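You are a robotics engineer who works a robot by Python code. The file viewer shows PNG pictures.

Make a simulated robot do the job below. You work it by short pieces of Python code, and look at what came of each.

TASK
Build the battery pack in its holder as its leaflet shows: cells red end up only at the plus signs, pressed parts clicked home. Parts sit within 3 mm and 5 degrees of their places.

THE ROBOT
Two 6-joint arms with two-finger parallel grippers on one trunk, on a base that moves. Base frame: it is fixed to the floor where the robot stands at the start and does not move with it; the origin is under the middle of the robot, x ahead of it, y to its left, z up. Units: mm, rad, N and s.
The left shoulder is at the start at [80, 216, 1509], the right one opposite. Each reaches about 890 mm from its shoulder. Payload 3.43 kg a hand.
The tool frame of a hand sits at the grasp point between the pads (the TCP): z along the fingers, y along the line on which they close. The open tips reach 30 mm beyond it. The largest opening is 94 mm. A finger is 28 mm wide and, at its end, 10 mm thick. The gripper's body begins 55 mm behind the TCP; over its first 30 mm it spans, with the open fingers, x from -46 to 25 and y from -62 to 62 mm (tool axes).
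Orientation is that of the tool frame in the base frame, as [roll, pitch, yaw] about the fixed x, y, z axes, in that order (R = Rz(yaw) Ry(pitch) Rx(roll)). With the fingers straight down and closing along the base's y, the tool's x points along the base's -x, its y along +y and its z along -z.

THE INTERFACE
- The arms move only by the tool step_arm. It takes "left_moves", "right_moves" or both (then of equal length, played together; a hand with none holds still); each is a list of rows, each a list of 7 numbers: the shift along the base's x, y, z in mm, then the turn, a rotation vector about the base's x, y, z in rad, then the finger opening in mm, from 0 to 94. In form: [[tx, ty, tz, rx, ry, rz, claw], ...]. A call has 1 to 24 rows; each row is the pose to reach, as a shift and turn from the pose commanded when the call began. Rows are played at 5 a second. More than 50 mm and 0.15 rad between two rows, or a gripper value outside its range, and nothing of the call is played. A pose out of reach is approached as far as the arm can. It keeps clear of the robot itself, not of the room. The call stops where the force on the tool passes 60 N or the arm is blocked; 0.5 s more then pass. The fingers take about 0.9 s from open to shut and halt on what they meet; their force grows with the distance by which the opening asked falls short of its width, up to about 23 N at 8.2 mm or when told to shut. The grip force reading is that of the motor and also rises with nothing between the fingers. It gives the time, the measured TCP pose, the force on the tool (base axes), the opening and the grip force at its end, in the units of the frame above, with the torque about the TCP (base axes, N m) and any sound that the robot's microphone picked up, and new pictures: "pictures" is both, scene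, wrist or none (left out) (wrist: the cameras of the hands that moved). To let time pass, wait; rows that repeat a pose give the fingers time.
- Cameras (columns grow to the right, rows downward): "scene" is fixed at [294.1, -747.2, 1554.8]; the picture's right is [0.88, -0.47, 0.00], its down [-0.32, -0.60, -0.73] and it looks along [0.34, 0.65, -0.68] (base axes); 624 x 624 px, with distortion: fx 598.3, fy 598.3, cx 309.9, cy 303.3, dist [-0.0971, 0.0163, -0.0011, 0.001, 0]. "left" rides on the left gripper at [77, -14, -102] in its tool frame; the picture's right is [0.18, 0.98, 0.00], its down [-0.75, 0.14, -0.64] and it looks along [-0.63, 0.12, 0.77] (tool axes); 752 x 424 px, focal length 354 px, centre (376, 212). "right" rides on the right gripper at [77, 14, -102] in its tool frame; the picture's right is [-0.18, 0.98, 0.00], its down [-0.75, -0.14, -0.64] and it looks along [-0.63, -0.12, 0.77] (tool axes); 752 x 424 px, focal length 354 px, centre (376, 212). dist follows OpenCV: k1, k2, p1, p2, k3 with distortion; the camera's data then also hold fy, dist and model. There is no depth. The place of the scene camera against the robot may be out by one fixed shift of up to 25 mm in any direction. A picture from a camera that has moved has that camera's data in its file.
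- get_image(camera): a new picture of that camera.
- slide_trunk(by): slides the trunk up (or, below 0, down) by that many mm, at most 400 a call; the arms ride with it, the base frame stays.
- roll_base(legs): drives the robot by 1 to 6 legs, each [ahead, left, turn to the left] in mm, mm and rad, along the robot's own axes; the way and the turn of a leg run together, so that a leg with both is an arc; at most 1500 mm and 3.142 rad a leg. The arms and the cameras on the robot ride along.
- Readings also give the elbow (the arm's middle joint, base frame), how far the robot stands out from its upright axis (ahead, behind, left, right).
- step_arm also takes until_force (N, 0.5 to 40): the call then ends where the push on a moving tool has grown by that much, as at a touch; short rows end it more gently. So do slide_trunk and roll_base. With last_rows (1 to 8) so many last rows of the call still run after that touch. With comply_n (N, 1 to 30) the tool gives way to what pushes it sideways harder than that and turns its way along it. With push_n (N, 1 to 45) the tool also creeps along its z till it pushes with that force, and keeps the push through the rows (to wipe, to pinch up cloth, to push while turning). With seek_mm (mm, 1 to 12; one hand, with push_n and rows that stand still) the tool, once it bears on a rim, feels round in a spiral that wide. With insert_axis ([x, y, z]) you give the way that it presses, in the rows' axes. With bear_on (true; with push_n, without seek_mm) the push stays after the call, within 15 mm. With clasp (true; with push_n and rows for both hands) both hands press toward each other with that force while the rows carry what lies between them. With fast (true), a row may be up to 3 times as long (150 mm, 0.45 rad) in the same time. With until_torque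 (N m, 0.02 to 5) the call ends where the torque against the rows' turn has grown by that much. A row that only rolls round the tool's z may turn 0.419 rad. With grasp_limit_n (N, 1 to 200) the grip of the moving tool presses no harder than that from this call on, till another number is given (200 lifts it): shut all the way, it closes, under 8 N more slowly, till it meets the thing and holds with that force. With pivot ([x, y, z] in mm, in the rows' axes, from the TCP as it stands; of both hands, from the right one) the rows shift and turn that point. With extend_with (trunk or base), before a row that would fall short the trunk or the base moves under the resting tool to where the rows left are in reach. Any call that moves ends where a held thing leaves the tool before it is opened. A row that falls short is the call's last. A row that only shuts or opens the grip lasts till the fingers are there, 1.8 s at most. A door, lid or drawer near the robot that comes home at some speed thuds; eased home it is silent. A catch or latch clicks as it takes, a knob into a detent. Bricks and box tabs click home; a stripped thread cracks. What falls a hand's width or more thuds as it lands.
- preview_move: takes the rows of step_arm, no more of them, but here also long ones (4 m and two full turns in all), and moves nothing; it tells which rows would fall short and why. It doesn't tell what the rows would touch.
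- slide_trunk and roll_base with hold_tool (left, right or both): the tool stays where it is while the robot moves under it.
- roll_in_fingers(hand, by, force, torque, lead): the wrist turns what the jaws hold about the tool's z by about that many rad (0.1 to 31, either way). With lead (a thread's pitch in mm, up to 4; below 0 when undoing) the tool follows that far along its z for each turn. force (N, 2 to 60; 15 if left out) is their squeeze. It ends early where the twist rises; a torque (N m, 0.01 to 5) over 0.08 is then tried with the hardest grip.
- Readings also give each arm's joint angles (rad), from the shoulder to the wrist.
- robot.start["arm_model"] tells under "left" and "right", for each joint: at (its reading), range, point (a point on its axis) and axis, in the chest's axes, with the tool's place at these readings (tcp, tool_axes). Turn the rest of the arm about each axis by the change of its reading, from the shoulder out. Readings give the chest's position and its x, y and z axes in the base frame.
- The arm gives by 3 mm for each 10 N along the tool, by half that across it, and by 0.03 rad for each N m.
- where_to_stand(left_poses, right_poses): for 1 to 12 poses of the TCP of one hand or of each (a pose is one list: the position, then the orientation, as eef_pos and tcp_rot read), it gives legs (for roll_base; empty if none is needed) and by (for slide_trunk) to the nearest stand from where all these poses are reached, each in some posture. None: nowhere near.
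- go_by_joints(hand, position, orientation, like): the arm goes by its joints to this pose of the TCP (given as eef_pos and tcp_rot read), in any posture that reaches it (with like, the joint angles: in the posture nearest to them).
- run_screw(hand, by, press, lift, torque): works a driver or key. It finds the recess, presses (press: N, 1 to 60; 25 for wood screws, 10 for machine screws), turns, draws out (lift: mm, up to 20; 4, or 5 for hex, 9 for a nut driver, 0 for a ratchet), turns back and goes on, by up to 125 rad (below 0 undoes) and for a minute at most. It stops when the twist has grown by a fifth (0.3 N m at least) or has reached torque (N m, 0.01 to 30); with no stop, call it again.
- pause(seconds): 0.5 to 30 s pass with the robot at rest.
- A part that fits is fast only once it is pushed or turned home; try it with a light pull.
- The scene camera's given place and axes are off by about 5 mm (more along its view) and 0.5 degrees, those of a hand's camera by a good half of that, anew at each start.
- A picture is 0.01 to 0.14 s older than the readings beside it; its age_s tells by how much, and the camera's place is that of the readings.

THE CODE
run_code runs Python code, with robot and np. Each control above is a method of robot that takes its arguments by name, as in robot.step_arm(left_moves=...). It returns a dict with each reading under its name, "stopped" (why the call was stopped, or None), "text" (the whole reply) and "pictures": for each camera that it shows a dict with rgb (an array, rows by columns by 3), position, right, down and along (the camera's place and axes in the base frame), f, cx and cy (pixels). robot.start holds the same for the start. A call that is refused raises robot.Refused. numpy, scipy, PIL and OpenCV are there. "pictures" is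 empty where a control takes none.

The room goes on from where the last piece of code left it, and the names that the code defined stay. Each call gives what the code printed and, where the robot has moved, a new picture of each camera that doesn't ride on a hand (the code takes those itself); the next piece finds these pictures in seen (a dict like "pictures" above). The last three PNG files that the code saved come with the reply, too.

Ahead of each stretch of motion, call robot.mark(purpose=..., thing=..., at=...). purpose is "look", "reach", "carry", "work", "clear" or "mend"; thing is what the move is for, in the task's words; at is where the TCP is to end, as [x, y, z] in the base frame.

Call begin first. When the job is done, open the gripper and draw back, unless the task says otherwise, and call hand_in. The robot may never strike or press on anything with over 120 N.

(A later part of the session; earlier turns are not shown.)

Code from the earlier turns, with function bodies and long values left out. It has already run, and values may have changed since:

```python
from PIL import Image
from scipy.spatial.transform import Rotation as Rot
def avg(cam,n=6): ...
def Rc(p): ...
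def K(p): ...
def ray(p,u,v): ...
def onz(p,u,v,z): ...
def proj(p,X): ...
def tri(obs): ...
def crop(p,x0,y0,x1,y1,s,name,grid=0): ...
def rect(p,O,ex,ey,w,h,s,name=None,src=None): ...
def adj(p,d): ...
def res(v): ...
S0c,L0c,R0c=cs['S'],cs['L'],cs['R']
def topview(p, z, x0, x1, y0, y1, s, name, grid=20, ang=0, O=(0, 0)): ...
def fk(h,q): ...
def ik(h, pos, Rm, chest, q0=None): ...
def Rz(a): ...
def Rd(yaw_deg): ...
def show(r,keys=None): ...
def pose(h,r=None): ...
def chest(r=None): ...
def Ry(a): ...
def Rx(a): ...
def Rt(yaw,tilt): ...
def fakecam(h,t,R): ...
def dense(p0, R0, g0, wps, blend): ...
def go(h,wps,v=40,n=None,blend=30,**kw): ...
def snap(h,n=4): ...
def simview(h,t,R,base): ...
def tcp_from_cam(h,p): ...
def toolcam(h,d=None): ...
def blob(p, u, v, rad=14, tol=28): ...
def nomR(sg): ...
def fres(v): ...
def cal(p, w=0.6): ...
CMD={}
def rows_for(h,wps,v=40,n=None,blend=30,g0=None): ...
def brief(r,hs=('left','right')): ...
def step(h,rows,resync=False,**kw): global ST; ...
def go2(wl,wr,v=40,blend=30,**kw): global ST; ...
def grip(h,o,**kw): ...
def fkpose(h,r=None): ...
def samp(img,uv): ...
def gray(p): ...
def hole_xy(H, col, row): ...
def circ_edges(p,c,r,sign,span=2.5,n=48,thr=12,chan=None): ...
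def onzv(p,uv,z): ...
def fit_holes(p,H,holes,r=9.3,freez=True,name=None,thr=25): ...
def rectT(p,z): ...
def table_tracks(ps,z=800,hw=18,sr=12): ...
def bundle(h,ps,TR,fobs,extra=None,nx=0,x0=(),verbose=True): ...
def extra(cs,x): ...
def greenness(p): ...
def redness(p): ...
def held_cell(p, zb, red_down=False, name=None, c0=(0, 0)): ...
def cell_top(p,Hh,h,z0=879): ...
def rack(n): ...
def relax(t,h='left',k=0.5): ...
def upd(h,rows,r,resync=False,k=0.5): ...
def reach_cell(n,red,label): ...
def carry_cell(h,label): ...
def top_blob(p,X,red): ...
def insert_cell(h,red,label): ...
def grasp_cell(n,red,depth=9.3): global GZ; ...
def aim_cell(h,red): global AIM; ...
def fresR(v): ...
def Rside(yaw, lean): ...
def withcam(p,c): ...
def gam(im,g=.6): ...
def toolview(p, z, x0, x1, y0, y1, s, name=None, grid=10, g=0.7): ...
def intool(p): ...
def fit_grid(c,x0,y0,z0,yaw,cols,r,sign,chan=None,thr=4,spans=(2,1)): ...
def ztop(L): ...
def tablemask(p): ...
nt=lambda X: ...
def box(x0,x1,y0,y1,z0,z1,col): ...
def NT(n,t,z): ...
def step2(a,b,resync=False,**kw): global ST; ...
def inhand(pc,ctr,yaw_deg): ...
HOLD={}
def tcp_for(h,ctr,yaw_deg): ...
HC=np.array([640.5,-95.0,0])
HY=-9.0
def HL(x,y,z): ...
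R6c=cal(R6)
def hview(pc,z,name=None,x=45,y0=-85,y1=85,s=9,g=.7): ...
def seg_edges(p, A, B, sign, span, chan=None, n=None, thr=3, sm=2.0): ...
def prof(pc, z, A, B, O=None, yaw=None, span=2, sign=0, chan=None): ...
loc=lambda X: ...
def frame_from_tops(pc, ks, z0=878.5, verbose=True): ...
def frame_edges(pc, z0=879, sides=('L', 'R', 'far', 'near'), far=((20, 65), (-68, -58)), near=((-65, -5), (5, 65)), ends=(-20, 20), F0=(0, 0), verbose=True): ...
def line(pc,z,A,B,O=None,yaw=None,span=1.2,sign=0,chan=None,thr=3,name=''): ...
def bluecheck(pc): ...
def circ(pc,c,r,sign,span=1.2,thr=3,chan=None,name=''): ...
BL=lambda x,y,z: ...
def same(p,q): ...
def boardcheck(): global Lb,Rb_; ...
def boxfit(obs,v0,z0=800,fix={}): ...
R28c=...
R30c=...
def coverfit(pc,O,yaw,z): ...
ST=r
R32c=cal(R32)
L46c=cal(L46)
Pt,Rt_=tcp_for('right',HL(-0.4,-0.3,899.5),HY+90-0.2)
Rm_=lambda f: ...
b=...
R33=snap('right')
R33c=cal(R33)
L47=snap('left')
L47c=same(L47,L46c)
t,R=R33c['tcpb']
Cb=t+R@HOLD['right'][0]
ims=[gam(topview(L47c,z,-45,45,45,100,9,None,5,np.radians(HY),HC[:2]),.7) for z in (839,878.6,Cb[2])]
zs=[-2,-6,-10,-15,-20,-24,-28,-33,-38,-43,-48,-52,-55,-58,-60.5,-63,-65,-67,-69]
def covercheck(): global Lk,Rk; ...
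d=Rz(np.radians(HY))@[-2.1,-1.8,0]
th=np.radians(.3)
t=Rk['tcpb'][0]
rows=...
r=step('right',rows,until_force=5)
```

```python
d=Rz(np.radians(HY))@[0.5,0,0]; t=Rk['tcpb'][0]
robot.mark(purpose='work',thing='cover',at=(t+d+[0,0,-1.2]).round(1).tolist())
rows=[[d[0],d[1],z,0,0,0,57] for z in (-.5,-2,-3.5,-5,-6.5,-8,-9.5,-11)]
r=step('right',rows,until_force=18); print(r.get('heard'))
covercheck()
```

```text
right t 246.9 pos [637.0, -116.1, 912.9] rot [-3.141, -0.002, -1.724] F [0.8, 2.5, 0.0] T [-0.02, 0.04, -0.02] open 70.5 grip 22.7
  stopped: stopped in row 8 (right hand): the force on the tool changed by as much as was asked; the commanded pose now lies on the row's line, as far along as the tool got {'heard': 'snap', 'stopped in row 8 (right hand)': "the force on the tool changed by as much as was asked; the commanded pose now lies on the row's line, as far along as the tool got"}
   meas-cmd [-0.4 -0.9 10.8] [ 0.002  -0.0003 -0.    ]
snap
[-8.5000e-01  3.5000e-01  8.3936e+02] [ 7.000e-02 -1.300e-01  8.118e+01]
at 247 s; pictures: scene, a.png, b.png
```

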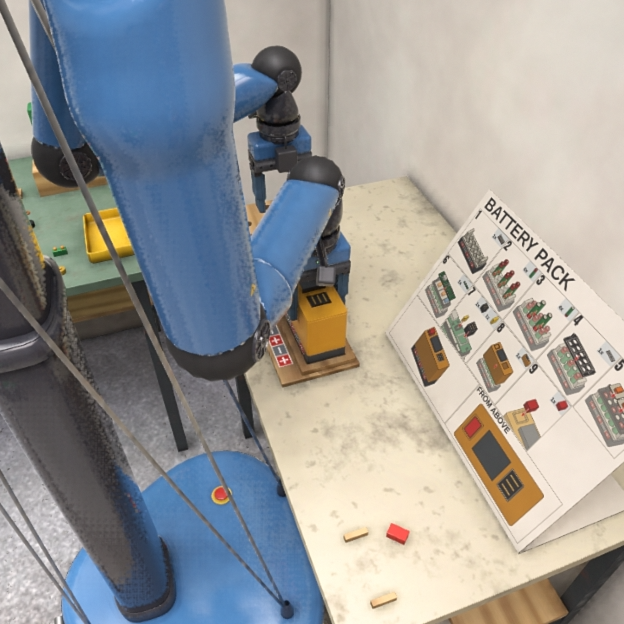

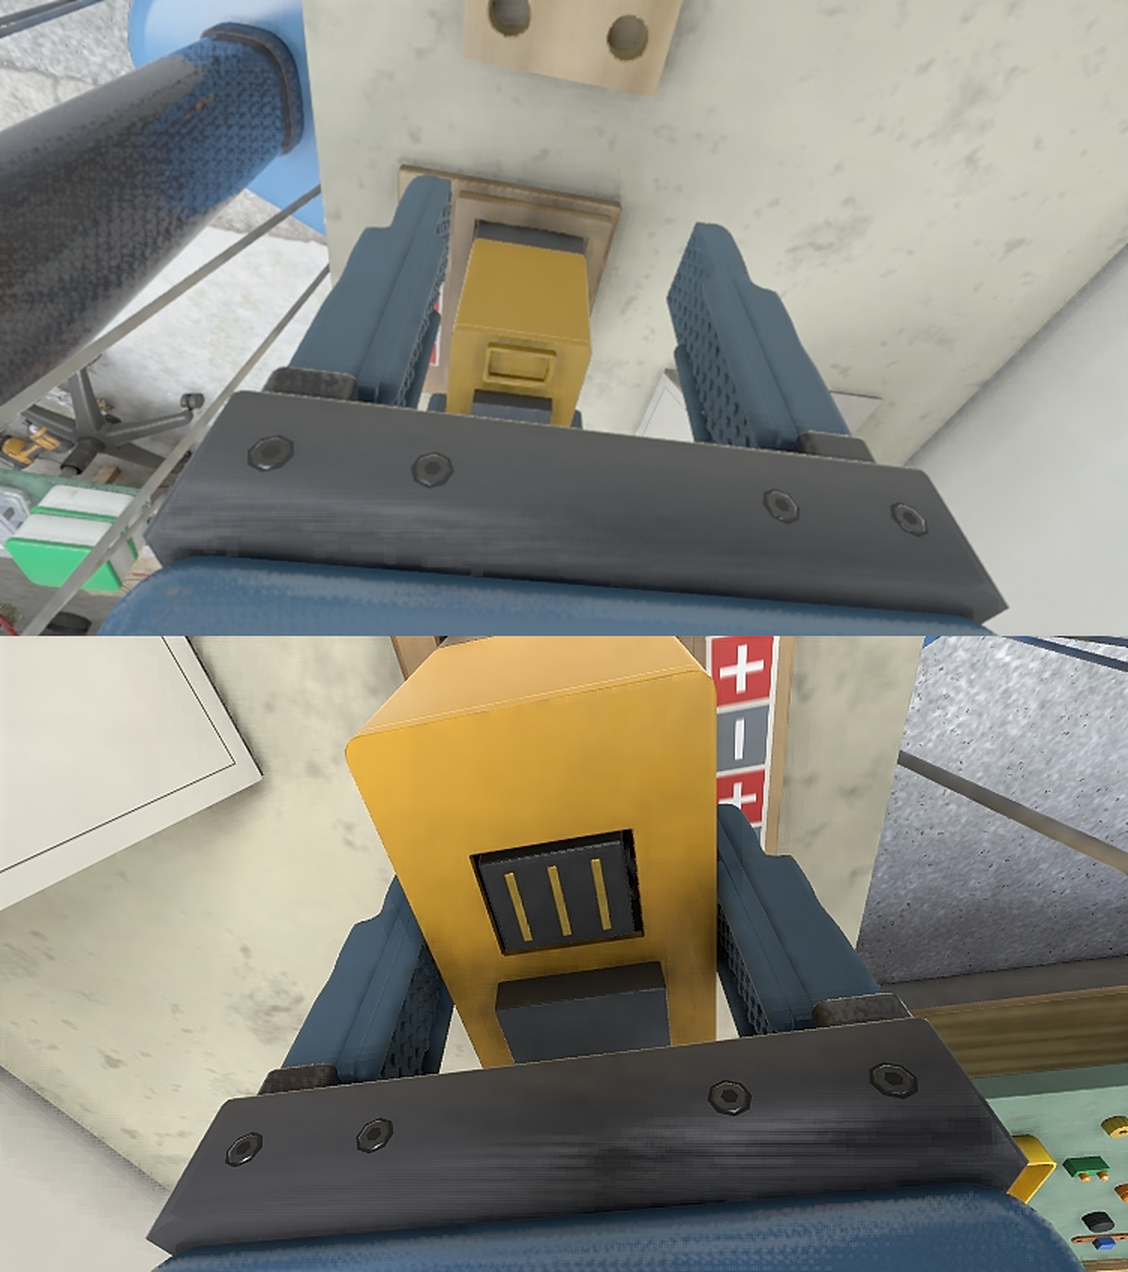

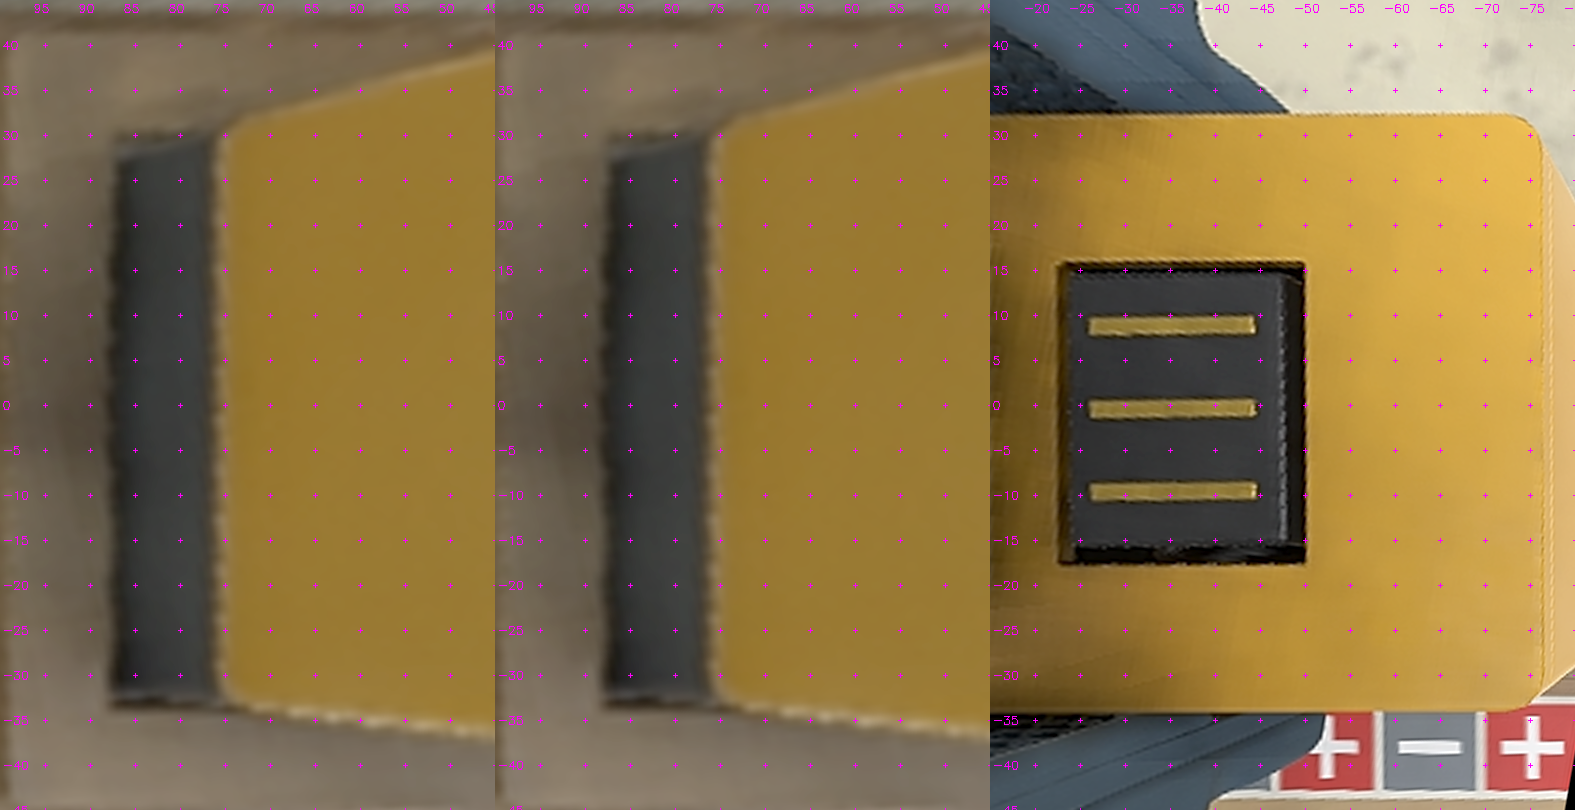

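```python
robot.mark(purpose='work',thing='cover',at=(Rk['tcpb'][0]+[0,0,.5]).round(1).tolist())
Lk0=Lk
r=step('right',[[0,0,z,0,0,0,57] for z in (.7,1.4,2.1,2.8,3.5)],until_force=3.5); print(r.get('heard'))
Lk=same(snap('left'),L46c)
yel=lambda p:p['rgbf'][...,0]-p['rgbf'][...,2]
for p_ in (Lk0,Lk): line(p_,839,(-25,76),(25,76),span=2.5,chan=yel(p_),name='cover bottom edge')
B0=np.array([568,-471,806.]); ims=[]
for p_ in (R28c,R30c,R32c,R6c):
    uv=proj(p_,B0)[0]; x0,y0=int(max(uv[0]-40,0)),int(max(uv[1]-40,0)); print(x0,y0)
    ims.append(gam(crop(p_,x0,y0,x0+80,y0+80,9,'a.png',10),.8))
Image.fromarray(np.vstack([np.hstack(ims[:2]),np.hstack(ims[2:])])).save('a.png')
ims=[gam(topview(Lk,z,-30,30,40,85,14,None,5,np.radians(HY),HC[:2]),1) for z in (916.5,921)]; Image.fromarray(np.hstack(ims)).save('b.png')
```

```text
right t 248.2 pos [636.7, -116.1, 912.9] rot [-3.141, -0.002, -1.724] F [1.0, 2.1, -1.9] T [0.01, 0.0, -0.05] open 70.5 grip 23.5
  stopped: stopped in row 4 (right hand): the force on the tool changed by as much as was asked; the commanded pose now lies on the row's line, as far along as the tool got {'stopped in row 4 (right hand)': "the force on the tool changed by as much as was asked; the commanded pose now lies on the row's line, as far along as the tool got"}
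   meas-cmd [-0.3  0.  -3.5] [-0. -0. -0.]
None
cover bottom edge y = 75.7 at x 0.0 yaw 0.04 n 100 65
cover bottom edge y = 75.51 at x 0.0 yaw 0.19 n 100 65
180 133
149 174
197 103
13 80
at 248 s; pictures: scene, a.png, b.png
```

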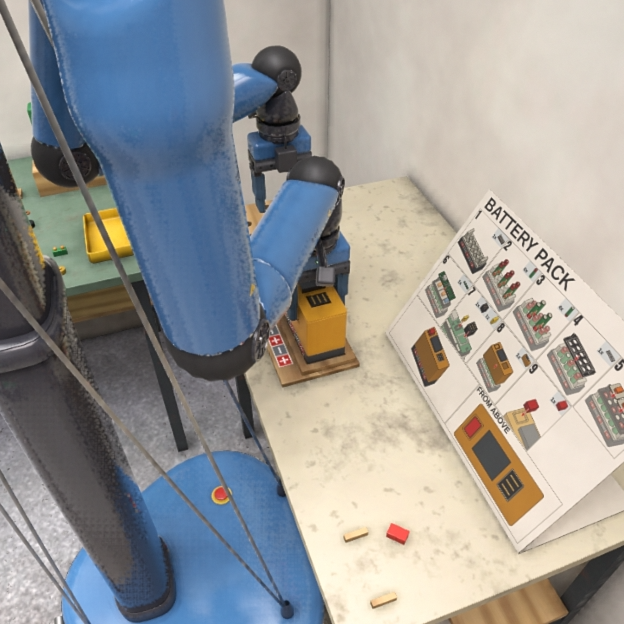

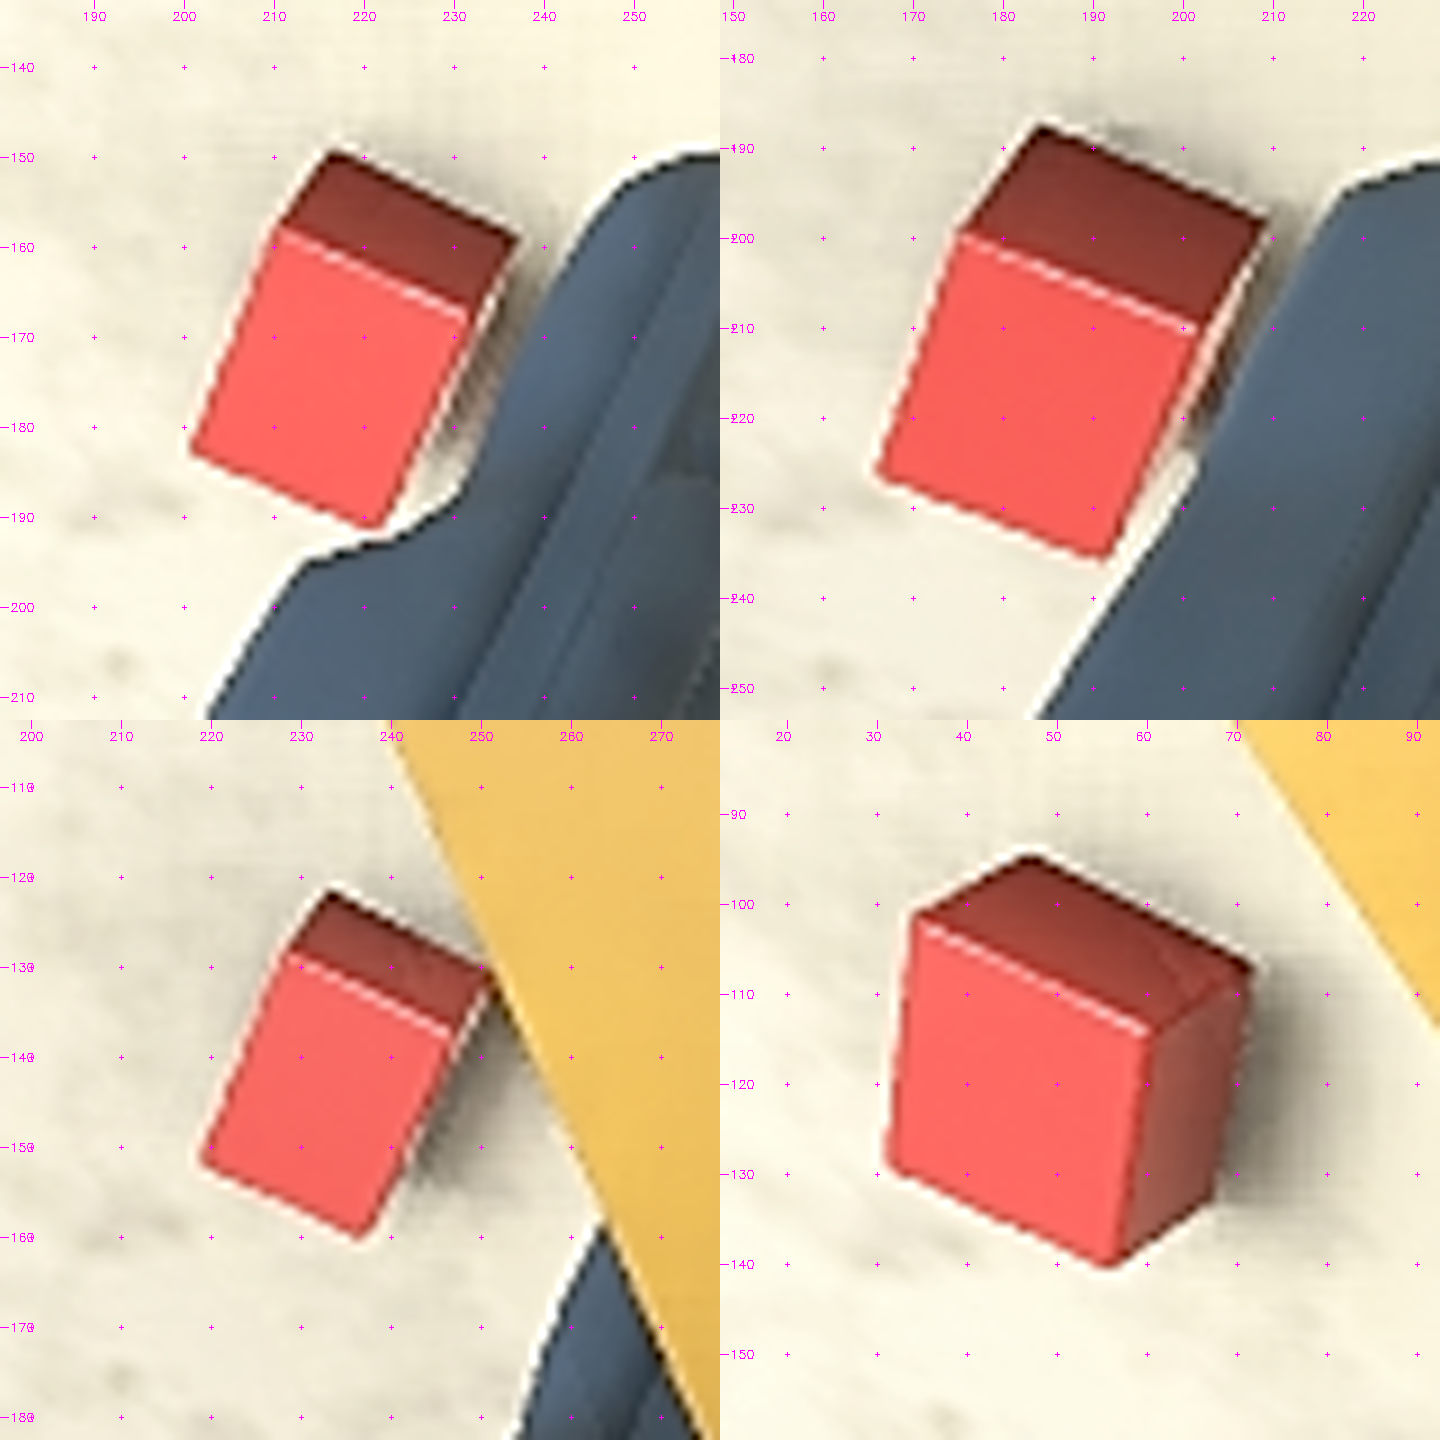

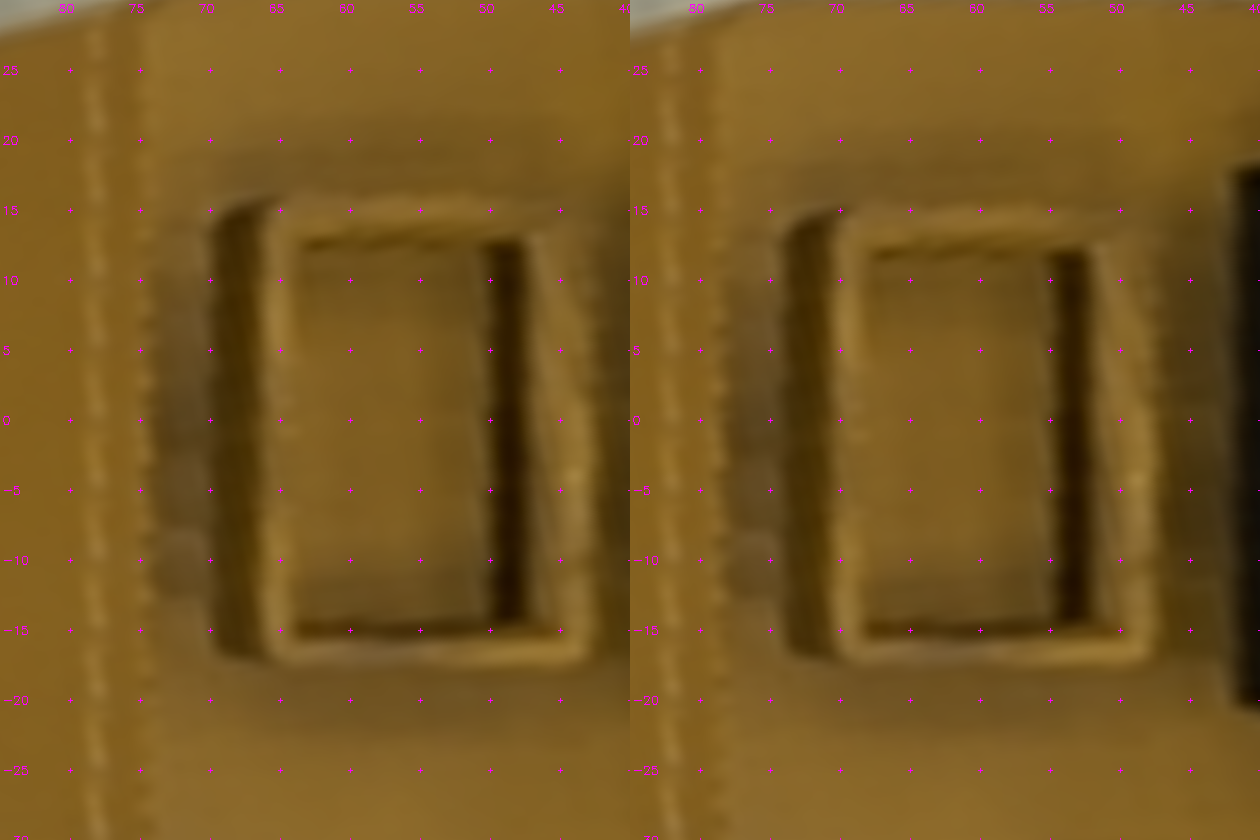

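```python
o1=[(R30c,s,uv) for s,uv in [((-1,-1,0),(184.1,187.1)),((-1,1,0),(209.7,197.7)),((-1,1,1),(202.1,209.9)),((1,1,1),(191.4,236.4)),((1,-1,1),(165.4,226.6)),((-1,-1,1),(174.9,199.3))]]
o2=[(R6c,s,uv) for s,uv in [((-1,-1,0),(46.9,94.1)),((-1,1,0),(72.3,106.6)),((1,1,0),(67.5,133.1)),((1,1,1),(56.2,140.9)),((1,-1,1),(30.6,129.2)),((-1,-1,1),(33.9,100.6)),((-1,1,1),(60.5,113.9))]]
v0=[568,-471,-57,26,15,12]; v1=boxfit(o1,v0); v2=boxfit(o2,v0)
ch=chest(); BT=np.r_[v1[:2],800]
for nm,P_,R_ in [('pick',BT+[0,0,35.5],Rd(v1[2]+90)),('hover',HL(-1,60,968),Rd(81)),('place',HL(-1,60,952),Rd(81))]:
    q,e,pts=ik('right',P_,R_,ch); print(nm,q.round(2),round(e,2),[x.round() for x in pts[-3:]])
def prev(h,P_,R_,other=None):
    p0,R0_=CMD[h]; kw={h+'_moves':[[*(P_-p0),*Rot.from_matrix(R_@R0_.T).as_rotvec(),40]]}
    if other is not None:
        o='left' if h=='right' else 'right'; kw[o+'_moves']=[[*(other-CMD[o][0]),0,0,0,66]]
    print(robot.preview_move(**kw)['text'][:600]); print()
prev('right',HL(-1,60,960),Rd(81)); prev('right',HL(-1,60,960),Rd(81),HL(-40,300,1000)); prev('right',BT+[0,0,35.5],Rd(v1[2]+90))
ps=lambda P_,R_:[*P_,*Rot.from_matrix(R_).as_euler('xyz')]
print(robot.where_to_stand(right_poses=[ps(HL(-1,60,968),Rd(81)),ps(HL(-1,60,950),Rd(81)),ps(BT+[0,0,35.5],Rd(v1[2]+90))]))
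```

```text
[ 566.06 -470.82  -55.58   25.72   15.65   12.28] rms 0.18
[ 566.05 -470.39  -55.88   25.62   15.61   12.01] rms 0.11
pick [ 0.38 -0.34  0.    1.66 -0.   -1.32 -1.15] 0.0 [array([ 388., -362., 1094.]), array([ 566., -471., 1040.]), array([ 566., -471.,  970.])]
hover [-1.05  0.17  0.    1.56  0.   -1.73 -0.53] 0.0 [array([ 514., -201., 1139.]), array([ 649.,  -36., 1173.]), array([ 649.,  -36., 1103.])]
place [-1.05  0.17  0.    1.51  0.   -1.68 -0.53] 0.0 [array([ 513., -202., 1133.]), array([ 649.,  -36., 1157.]), array([ 649.,  -36., 1087.])]
right hand would fall short: row 1 (row 1: the arm would meet the robot's body; short by 51.0 mm and 0.0 rad; no clear posture reaches the last pose from here; it does with the base 0.0 mm ahead and 100.0 to the left; it does with the tool turned by [0.035, 0.262, 0.0] rad about the base axes; with extend_with the robot looks for a place from which the rows are in reach)

left hand would fall short: row 1 (row 1: the arm would meet the robot's body; short by 94.0 mm and 0.0 rad; no clear posture reaches the last pose from here; it does with the base -71.0 mm ahead and 71.0 to the left; it does with the tool turned by [0.419, 0.314, 0.0] rad about the base axes; with extend_with the robot looks for a place from which the rows are in reach)
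right hand would fall short: row 1 (row 1: the arm would meet the robot's body; short by 52.0 mm and 0.0 rad; no clear posture reaches the last pose from here; it does with the base 0.0 mm ahead and 100.0 to the left; it does 

every row is in reach

{'stopped': None, 'text': 'legs: [[0.0, 75.0, 0.0]]\nby: 0.0', 'legs': [[0.0, 75.0, 0.0]], 'by': 0.0, 'pictures': {}}
at 248 s; pictures: scene
```

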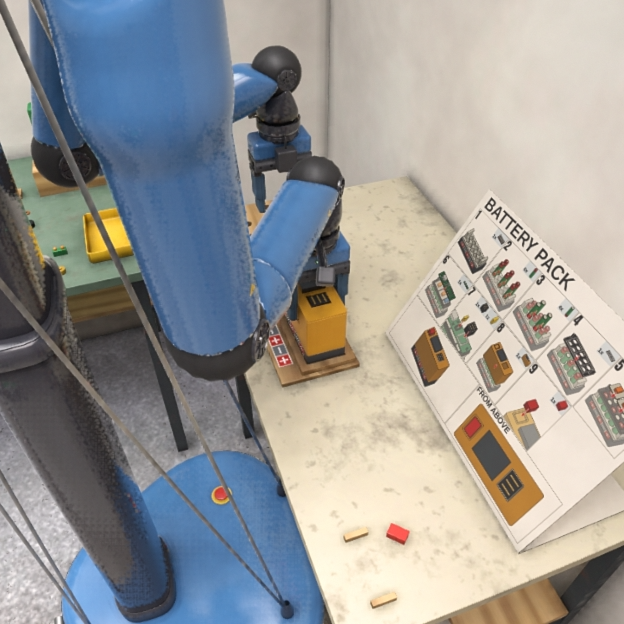

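```python
sc=seen['scene']; s_=dict(S0c); s_['rgb']=sc['rgb']
B=np.array([341,-138,0.]); Rb=Rz(0.167)
for nm,(u,v) in dict(leg_green=(182,449),leg_own=(246,436),base_far=(215,451),base_left=(143,490),base_front=(322,590)).items():
    for z in ((0,) if 'leg' in nm else (150,250)):
        X=onz(s_,u,v,z); print(nm,z,X.round(),(Rb@(X-B)).round(),np.hypot(*(X-B)[:2]).round())
for nm,(u,v) in dict(green_corner=(150,272)).items():
    for z in (700,800): X=onz(s_,u,v,z); print(nm,z,(Rb@(X-B)).round())
print(ST['stands out'],ST['left_elbow'])
crop(sc,0,200,330,624,3,'a.png',0); Image.fromarray(S0c['rgb']).resize((936,936)).save('b.png')
```

```text
leg_green 0 [429. 345.   0.] [  6. 491.   0.] 491.0
leg_own 0 [621. 297.   0.] [204. 475.   0.] 517.0
base_far 150 [495. 193. 150.] [ 97. 352. 150.] 365.0
base_far 250 [481. 127. 250.] [ 94. 285. 250.] 300.0
base_left 150 [282. 170. 150.] [-109.  294.  150.] 313.0
base_left 250 [283. 106. 250.] [-97. 231. 250.] 250.0
base_front 150 [ 570. -276.  150.] [249. -98. 150.] 267.0
base_front 250 [ 551. -308.  250.] [ 235. -133.  250.] 270.0
green_corner 700 [ 42. 486. 700.]
green_corner 800 [ 44. 360. 800.]
[342.0, 380.0, 355.0, 373.0] [349.7, 62.7, 1161.6]
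at 248 s; pictures: a.png, b.png
```

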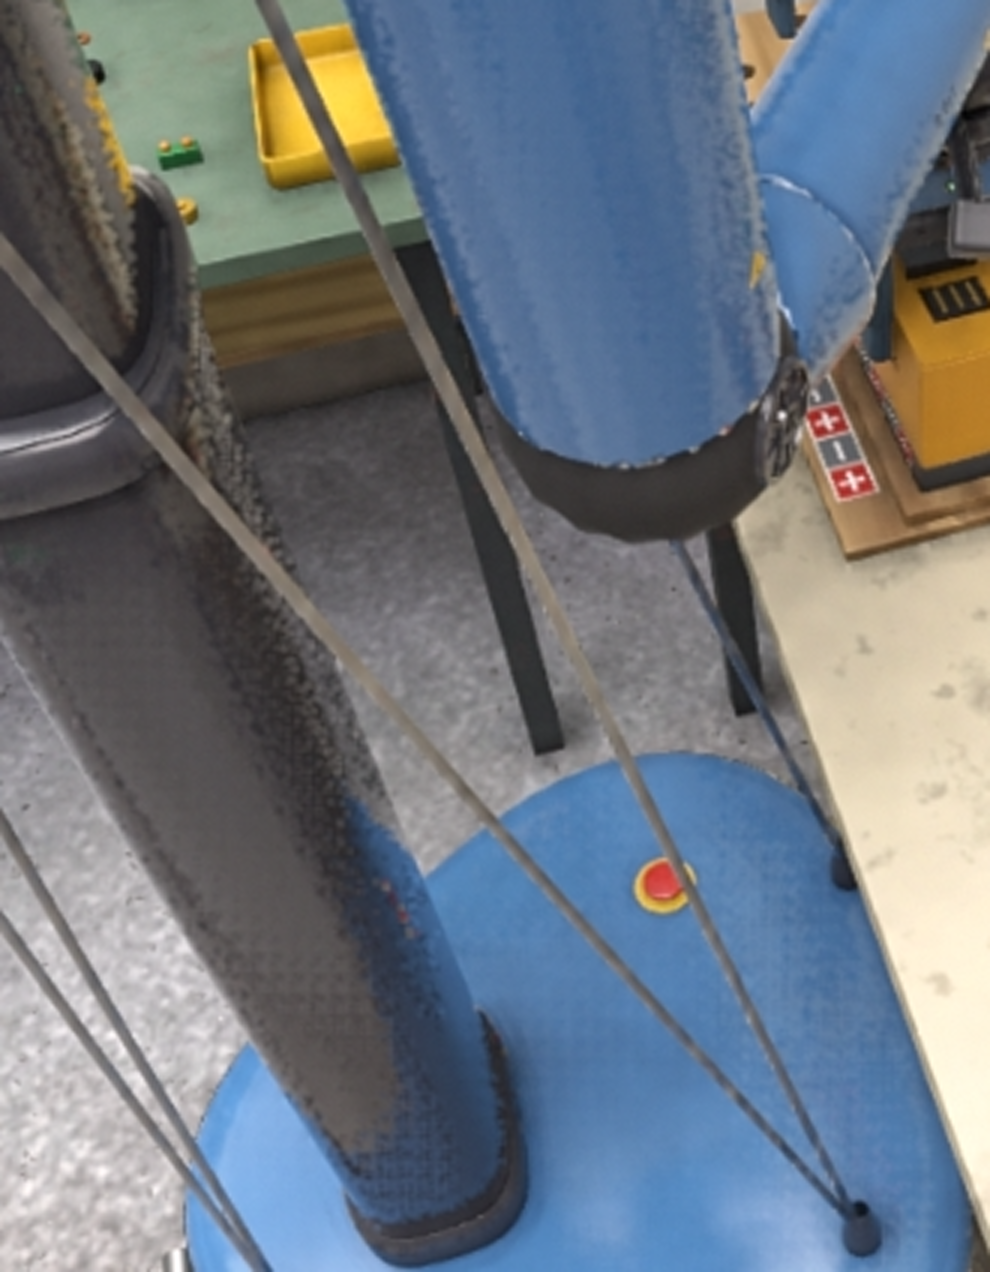

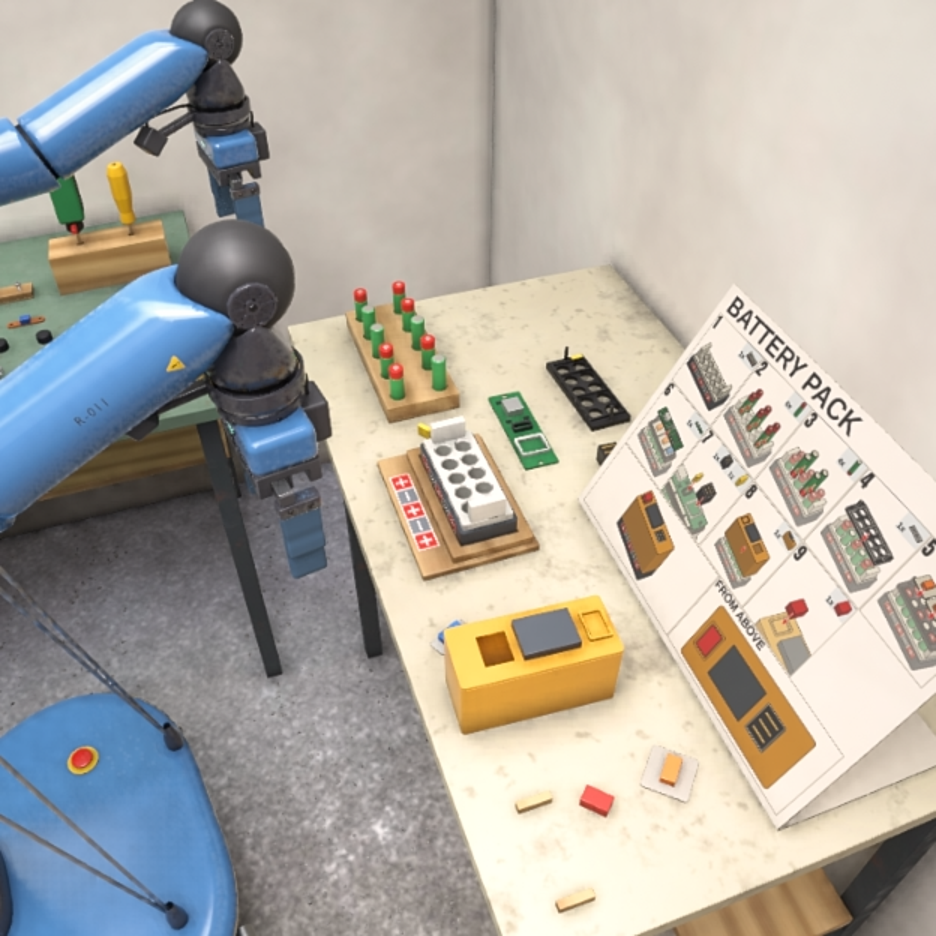

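```python
BT=np.array([566.05,-470.6,800]); BYW=-55.7; Rbt=Rd(BYW+90)
robot.mark(purpose='clear',thing='cover',at=HL(-3,-115,925).round(1).tolist())
r=step('right',[[0,0,-.5,0,0,0,88]],resync=True)
p0,R0_=CMD['right']; Ph=BT+[0,0,52]
wr=[(HL(-2,-125,932),R0_,88),(Ph+[2,12,22],Rbt,42),(Ph,Rbt,40)]
b=rows_for('right',wr,42,None,[20,15])
for x in b: print(loc(p0+x[:3]),np.degrees(x[5]).round(),x[6].round())
pv=robot.preview_move(right_moves=b.tolist())['text']; print(pv[:300])
if pv.startswith('every'):
    robot.mark(purpose='reach',thing='red button',at=Ph.round(1).tolist())
    r=step('right',b)
    R34=snap('right'); R34c=cal(R34); print(R34c['tcpb'][0]-Ph)
    Image.fromarray(gam(R34['rgb'],1)).resize((1504,848),Image.LANCZOS).save('a.png')
    ims=[gam(topview(R34c,z,-22,22,-18,18,16,None,5,np.radians(BYW),BT[:2]),1) for z in (800,812.1)]
    Image.fromarray(np.hstack(ims)).save('b.png')
```

```text
right t 248.9 pos [635.8, -116.6, 911.5] rot [-3.141, -0.002, -1.724] F [-0.4, -0.4, -0.2] T [-0.01, -0.01, 0.0] open 88.4 grip 0.1
   meas-cmd [-0.9 -0.5 -0.9] [-0.  0.  0.]
[ -1.39 -40.12 915.1 ] 0.0 88.0
[ -1.64 -74.23 921.89] 0.0 88.0
[  -1.97 -114.42  929.43] -0.0 88.0
[  -3.54 -154.8   924.96] -6.0 82.0
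[  -5.59 -194.56  915.56] -13.0 75.0
[  -7.65 -234.33  906.17] -21.0 68.0
[  -9.7  -274.09  896.77] -29.0 60.0
[ -11.75 -313.85  887.38] -36.0 53.0
[ -13.81 -353.61  877.98] -44.0 45.0
[ -14.73 -376.68  862.74] -47.0 41.0
[ -14.78 -382.62  852.  ] -47.0 40.0
every row is in reach
right t 252.2 pos [566.9, -472.5, 854.8] rot [-3.14, 0.002, -2.543] F [-0.3, 0.3, 0.4] T [-0.01, -0.03, -0.02] open 40.2 grip 0.1
   meas-cmd [ 0.9 -1.9  2.8] [-0.0002 -0.0025 -0.0001]
[ 0.57324924 -1.36050252  2.66161003]
at 252 s; pictures: scene, a.png, b.png
```

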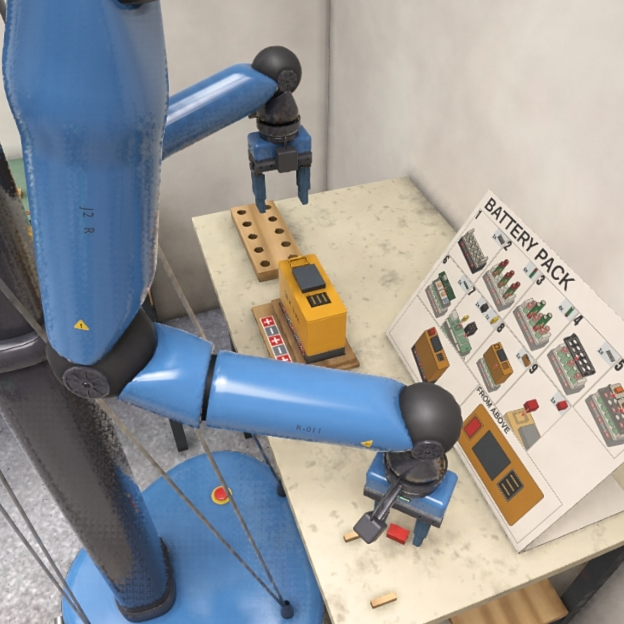

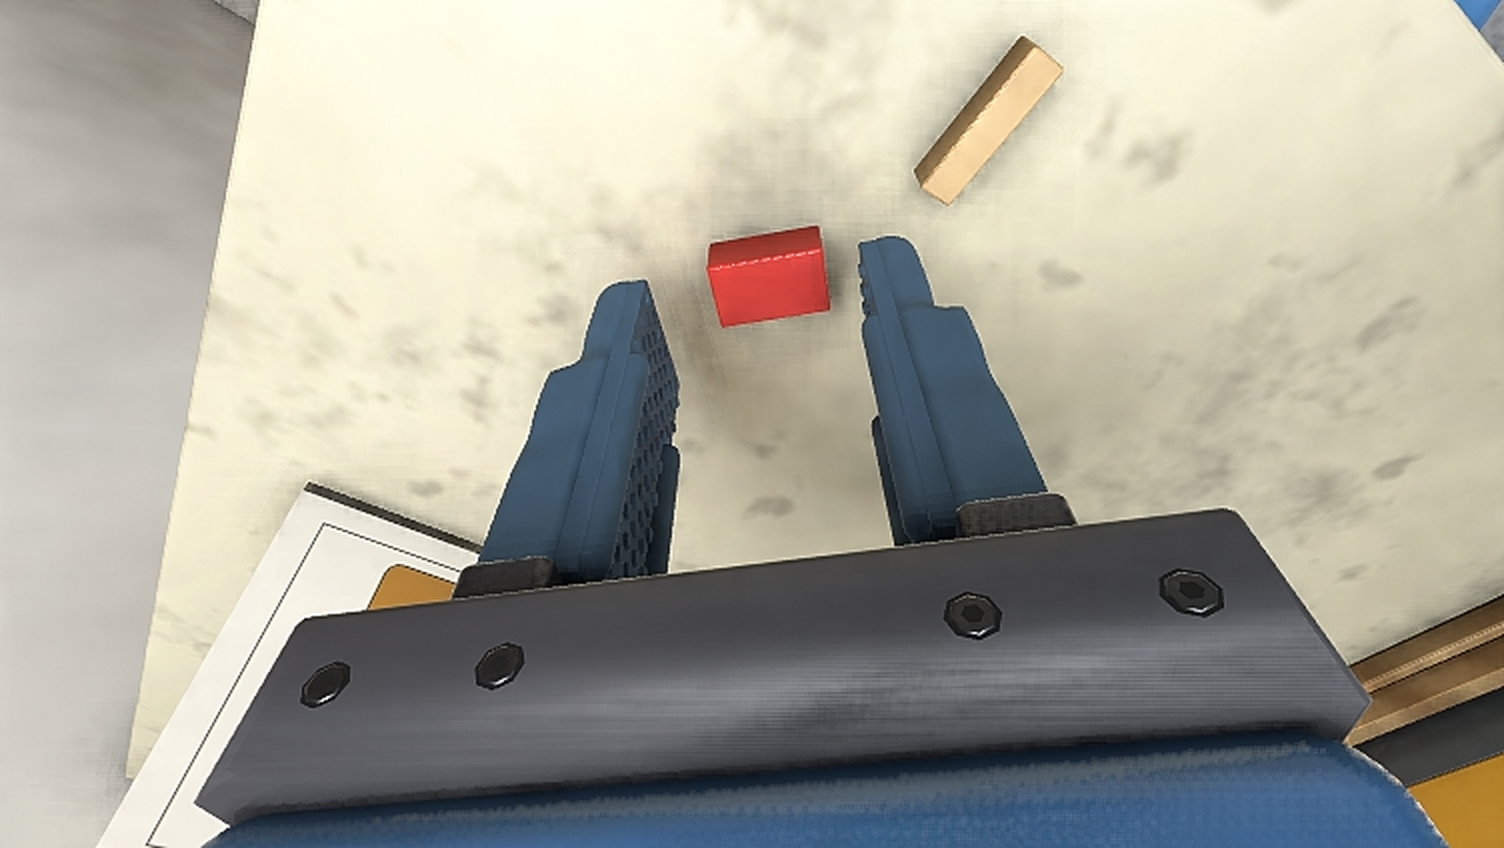

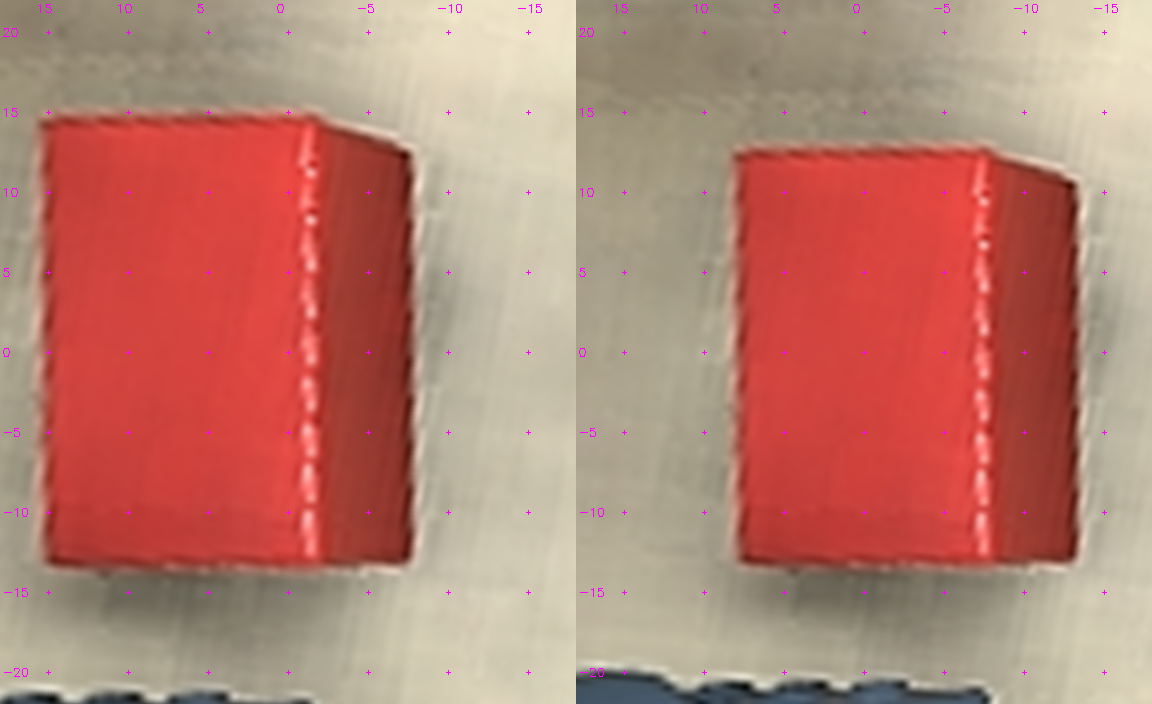

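```python
BT=BT+Rz(np.radians(BYW))@[-.2,0.05,0]; BYW=-55.55; Rbt=Rd(BYW+90); Pb=BT+[0,0,37.0]
robot.mark(purpose='reach',thing='red button',at=Pb.round(1).tolist())
b=rows_for('right',[(Pb,Rbt,36)],8); b=np.vstack([b,b[-1]]); b[-1,6]=17
r=step('right',b)
R35=snap('right'); R35c=cal(R35); print(R35c['tcpb'][0]-BT)
ims=[gam(topview(R35c,z,-22,22,-18,18,16,None,5,np.radians(BYW),BT[:2]),1) for z in (800,812.1)]
Image.fromarray(np.hstack(ims)).save('b.png')
```

```text
right t 254.3 pos [565.4, -470.6, 837.0] rot [-3.14, 0.001, -2.543] F [0.1, -0.3, 0.6] T [-0.02, 0.02, -0.01] open 24.8 grip 23.2
   meas-cmd [-0.6 -0.2  0. ] [-0.0007 -0.0017 -0.0027]
[-1.13308385e+00  3.28020209e-02  3.72528073e+01]
at 254 s; pictures: scene, b.png
```

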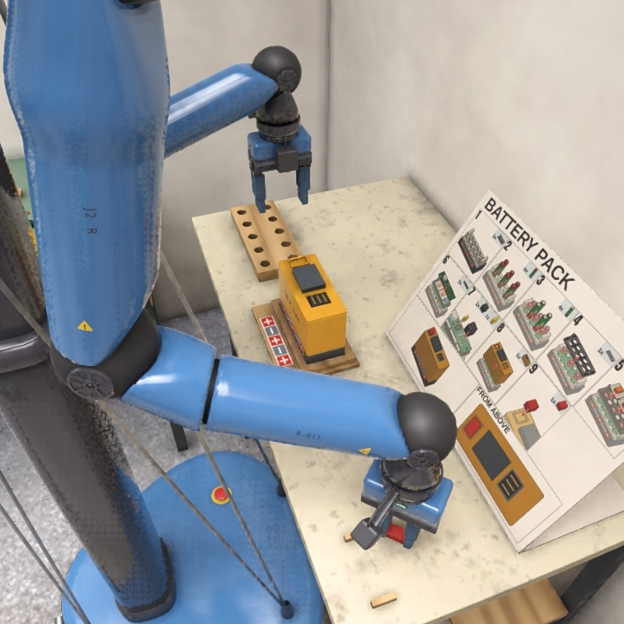

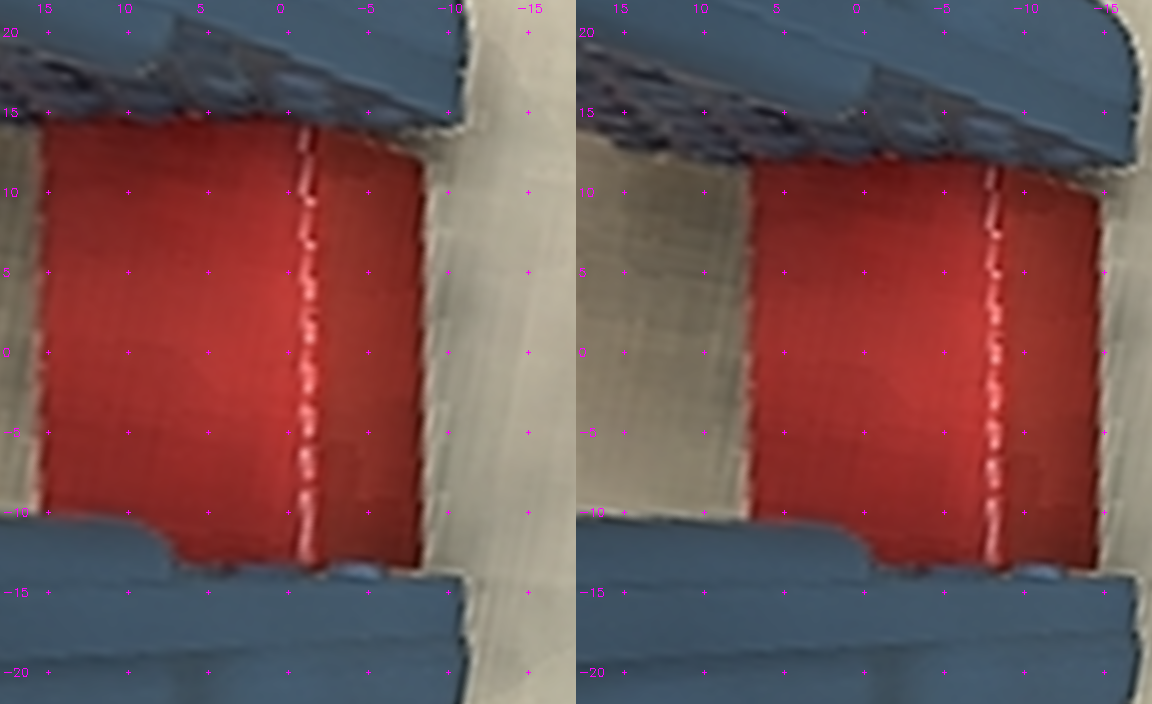

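```python
HOLD['right']=inhand(R35c,BT+Rz(np.radians(BYW))@[-.6,-.75,0],BYW); print(HOLD['right'][0])
Pm,Rt_=tcp_for('right',HL(3,-130,945),HY+.1)
p0,R0_=CMD['right']
wr=[(p0+[0,4,45],R0_,17),(Pm,Rt_,17)]
b=rows_for('right',wr,42,None,25)
for x in b: print(loc(p0+x[:3]),np.degrees(x[5]).round())
pv=robot.preview_move(right_moves=b.tolist())['text']; print(pv[:300])
if pv.startswith('every'):
    robot.mark(purpose='carry',thing='red button',at=HL(-1,60,961).round(1).tolist())
    r=step('right',b)
    r=robot.roll_base(legs=[[-4,80,0]]); ST=r; brief(r); print(r['robot x, y, heading'])
    for h in ('left','right'): CMD[h]=pose(h)
    R36=snap('right'); R36c=cal(R36); print(loc(R36c['tcpb'][0]))
    Image.fromarray(gam(R36['rgb'],1)).resize((1504,848),Image.LANCZOS).save('a.png')
    hview(R36c,916.5,'b.png',45,-85,85,8,1)
```

```text
[-1.16826571e-01  1.25940997e-02  3.72530531e+01]
[ -15.38 -381.12  853.69] 0.0
[ -15.05 -369.95  882.37] 2.0
[ -12.63 -336.9   898.84] 8.0
[ -10.04 -302.44  912.74] 14.0
[  -7.44 -267.99  926.64] 21.0
[  -4.85 -233.53  940.55] 27.0
[  -2.26 -199.08  954.45] 34.0
[ 3.4000e-01 -1.6462e+02  9.6835e+02] 40.0
[   2.15 -140.5   978.08] 45.0
[   2.93 -130.17  982.25] 47.0
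every row is in reach
right t 256.7 pos [621.2, -223.9, 982.8] rot [-3.14, 0.0, -1.723] F [-0.5, 0.0, -0.1] T [0.04, 0.04, -0.02] open 24.8 grip 22.9
   meas-cmd [-1.8  0.1  0.5] [-0.0012  0.0008  0.0051]
left t 258.5 pos [679.5, 146.4, 997.2] rot [3.137, 0.004, 1.415] F [0.2, 0.0, 0.8] T [-0.02, 0.0, 0.03] open 65.4 grip 0.0
right t 258.5 pos [632.8, -141.9, 981.5] rot [3.14, -0.003, -1.725] F [0.2, 0.2, -0.4] T [-0.02, 0.0, 0.0] open 24.8 grip 22.9
[348.8, -53.6, -0.165]
[-5.2000e-01 -4.7340e+01  9.8171e+02]
at 258 s; pictures: scene, a.png, b.png
```

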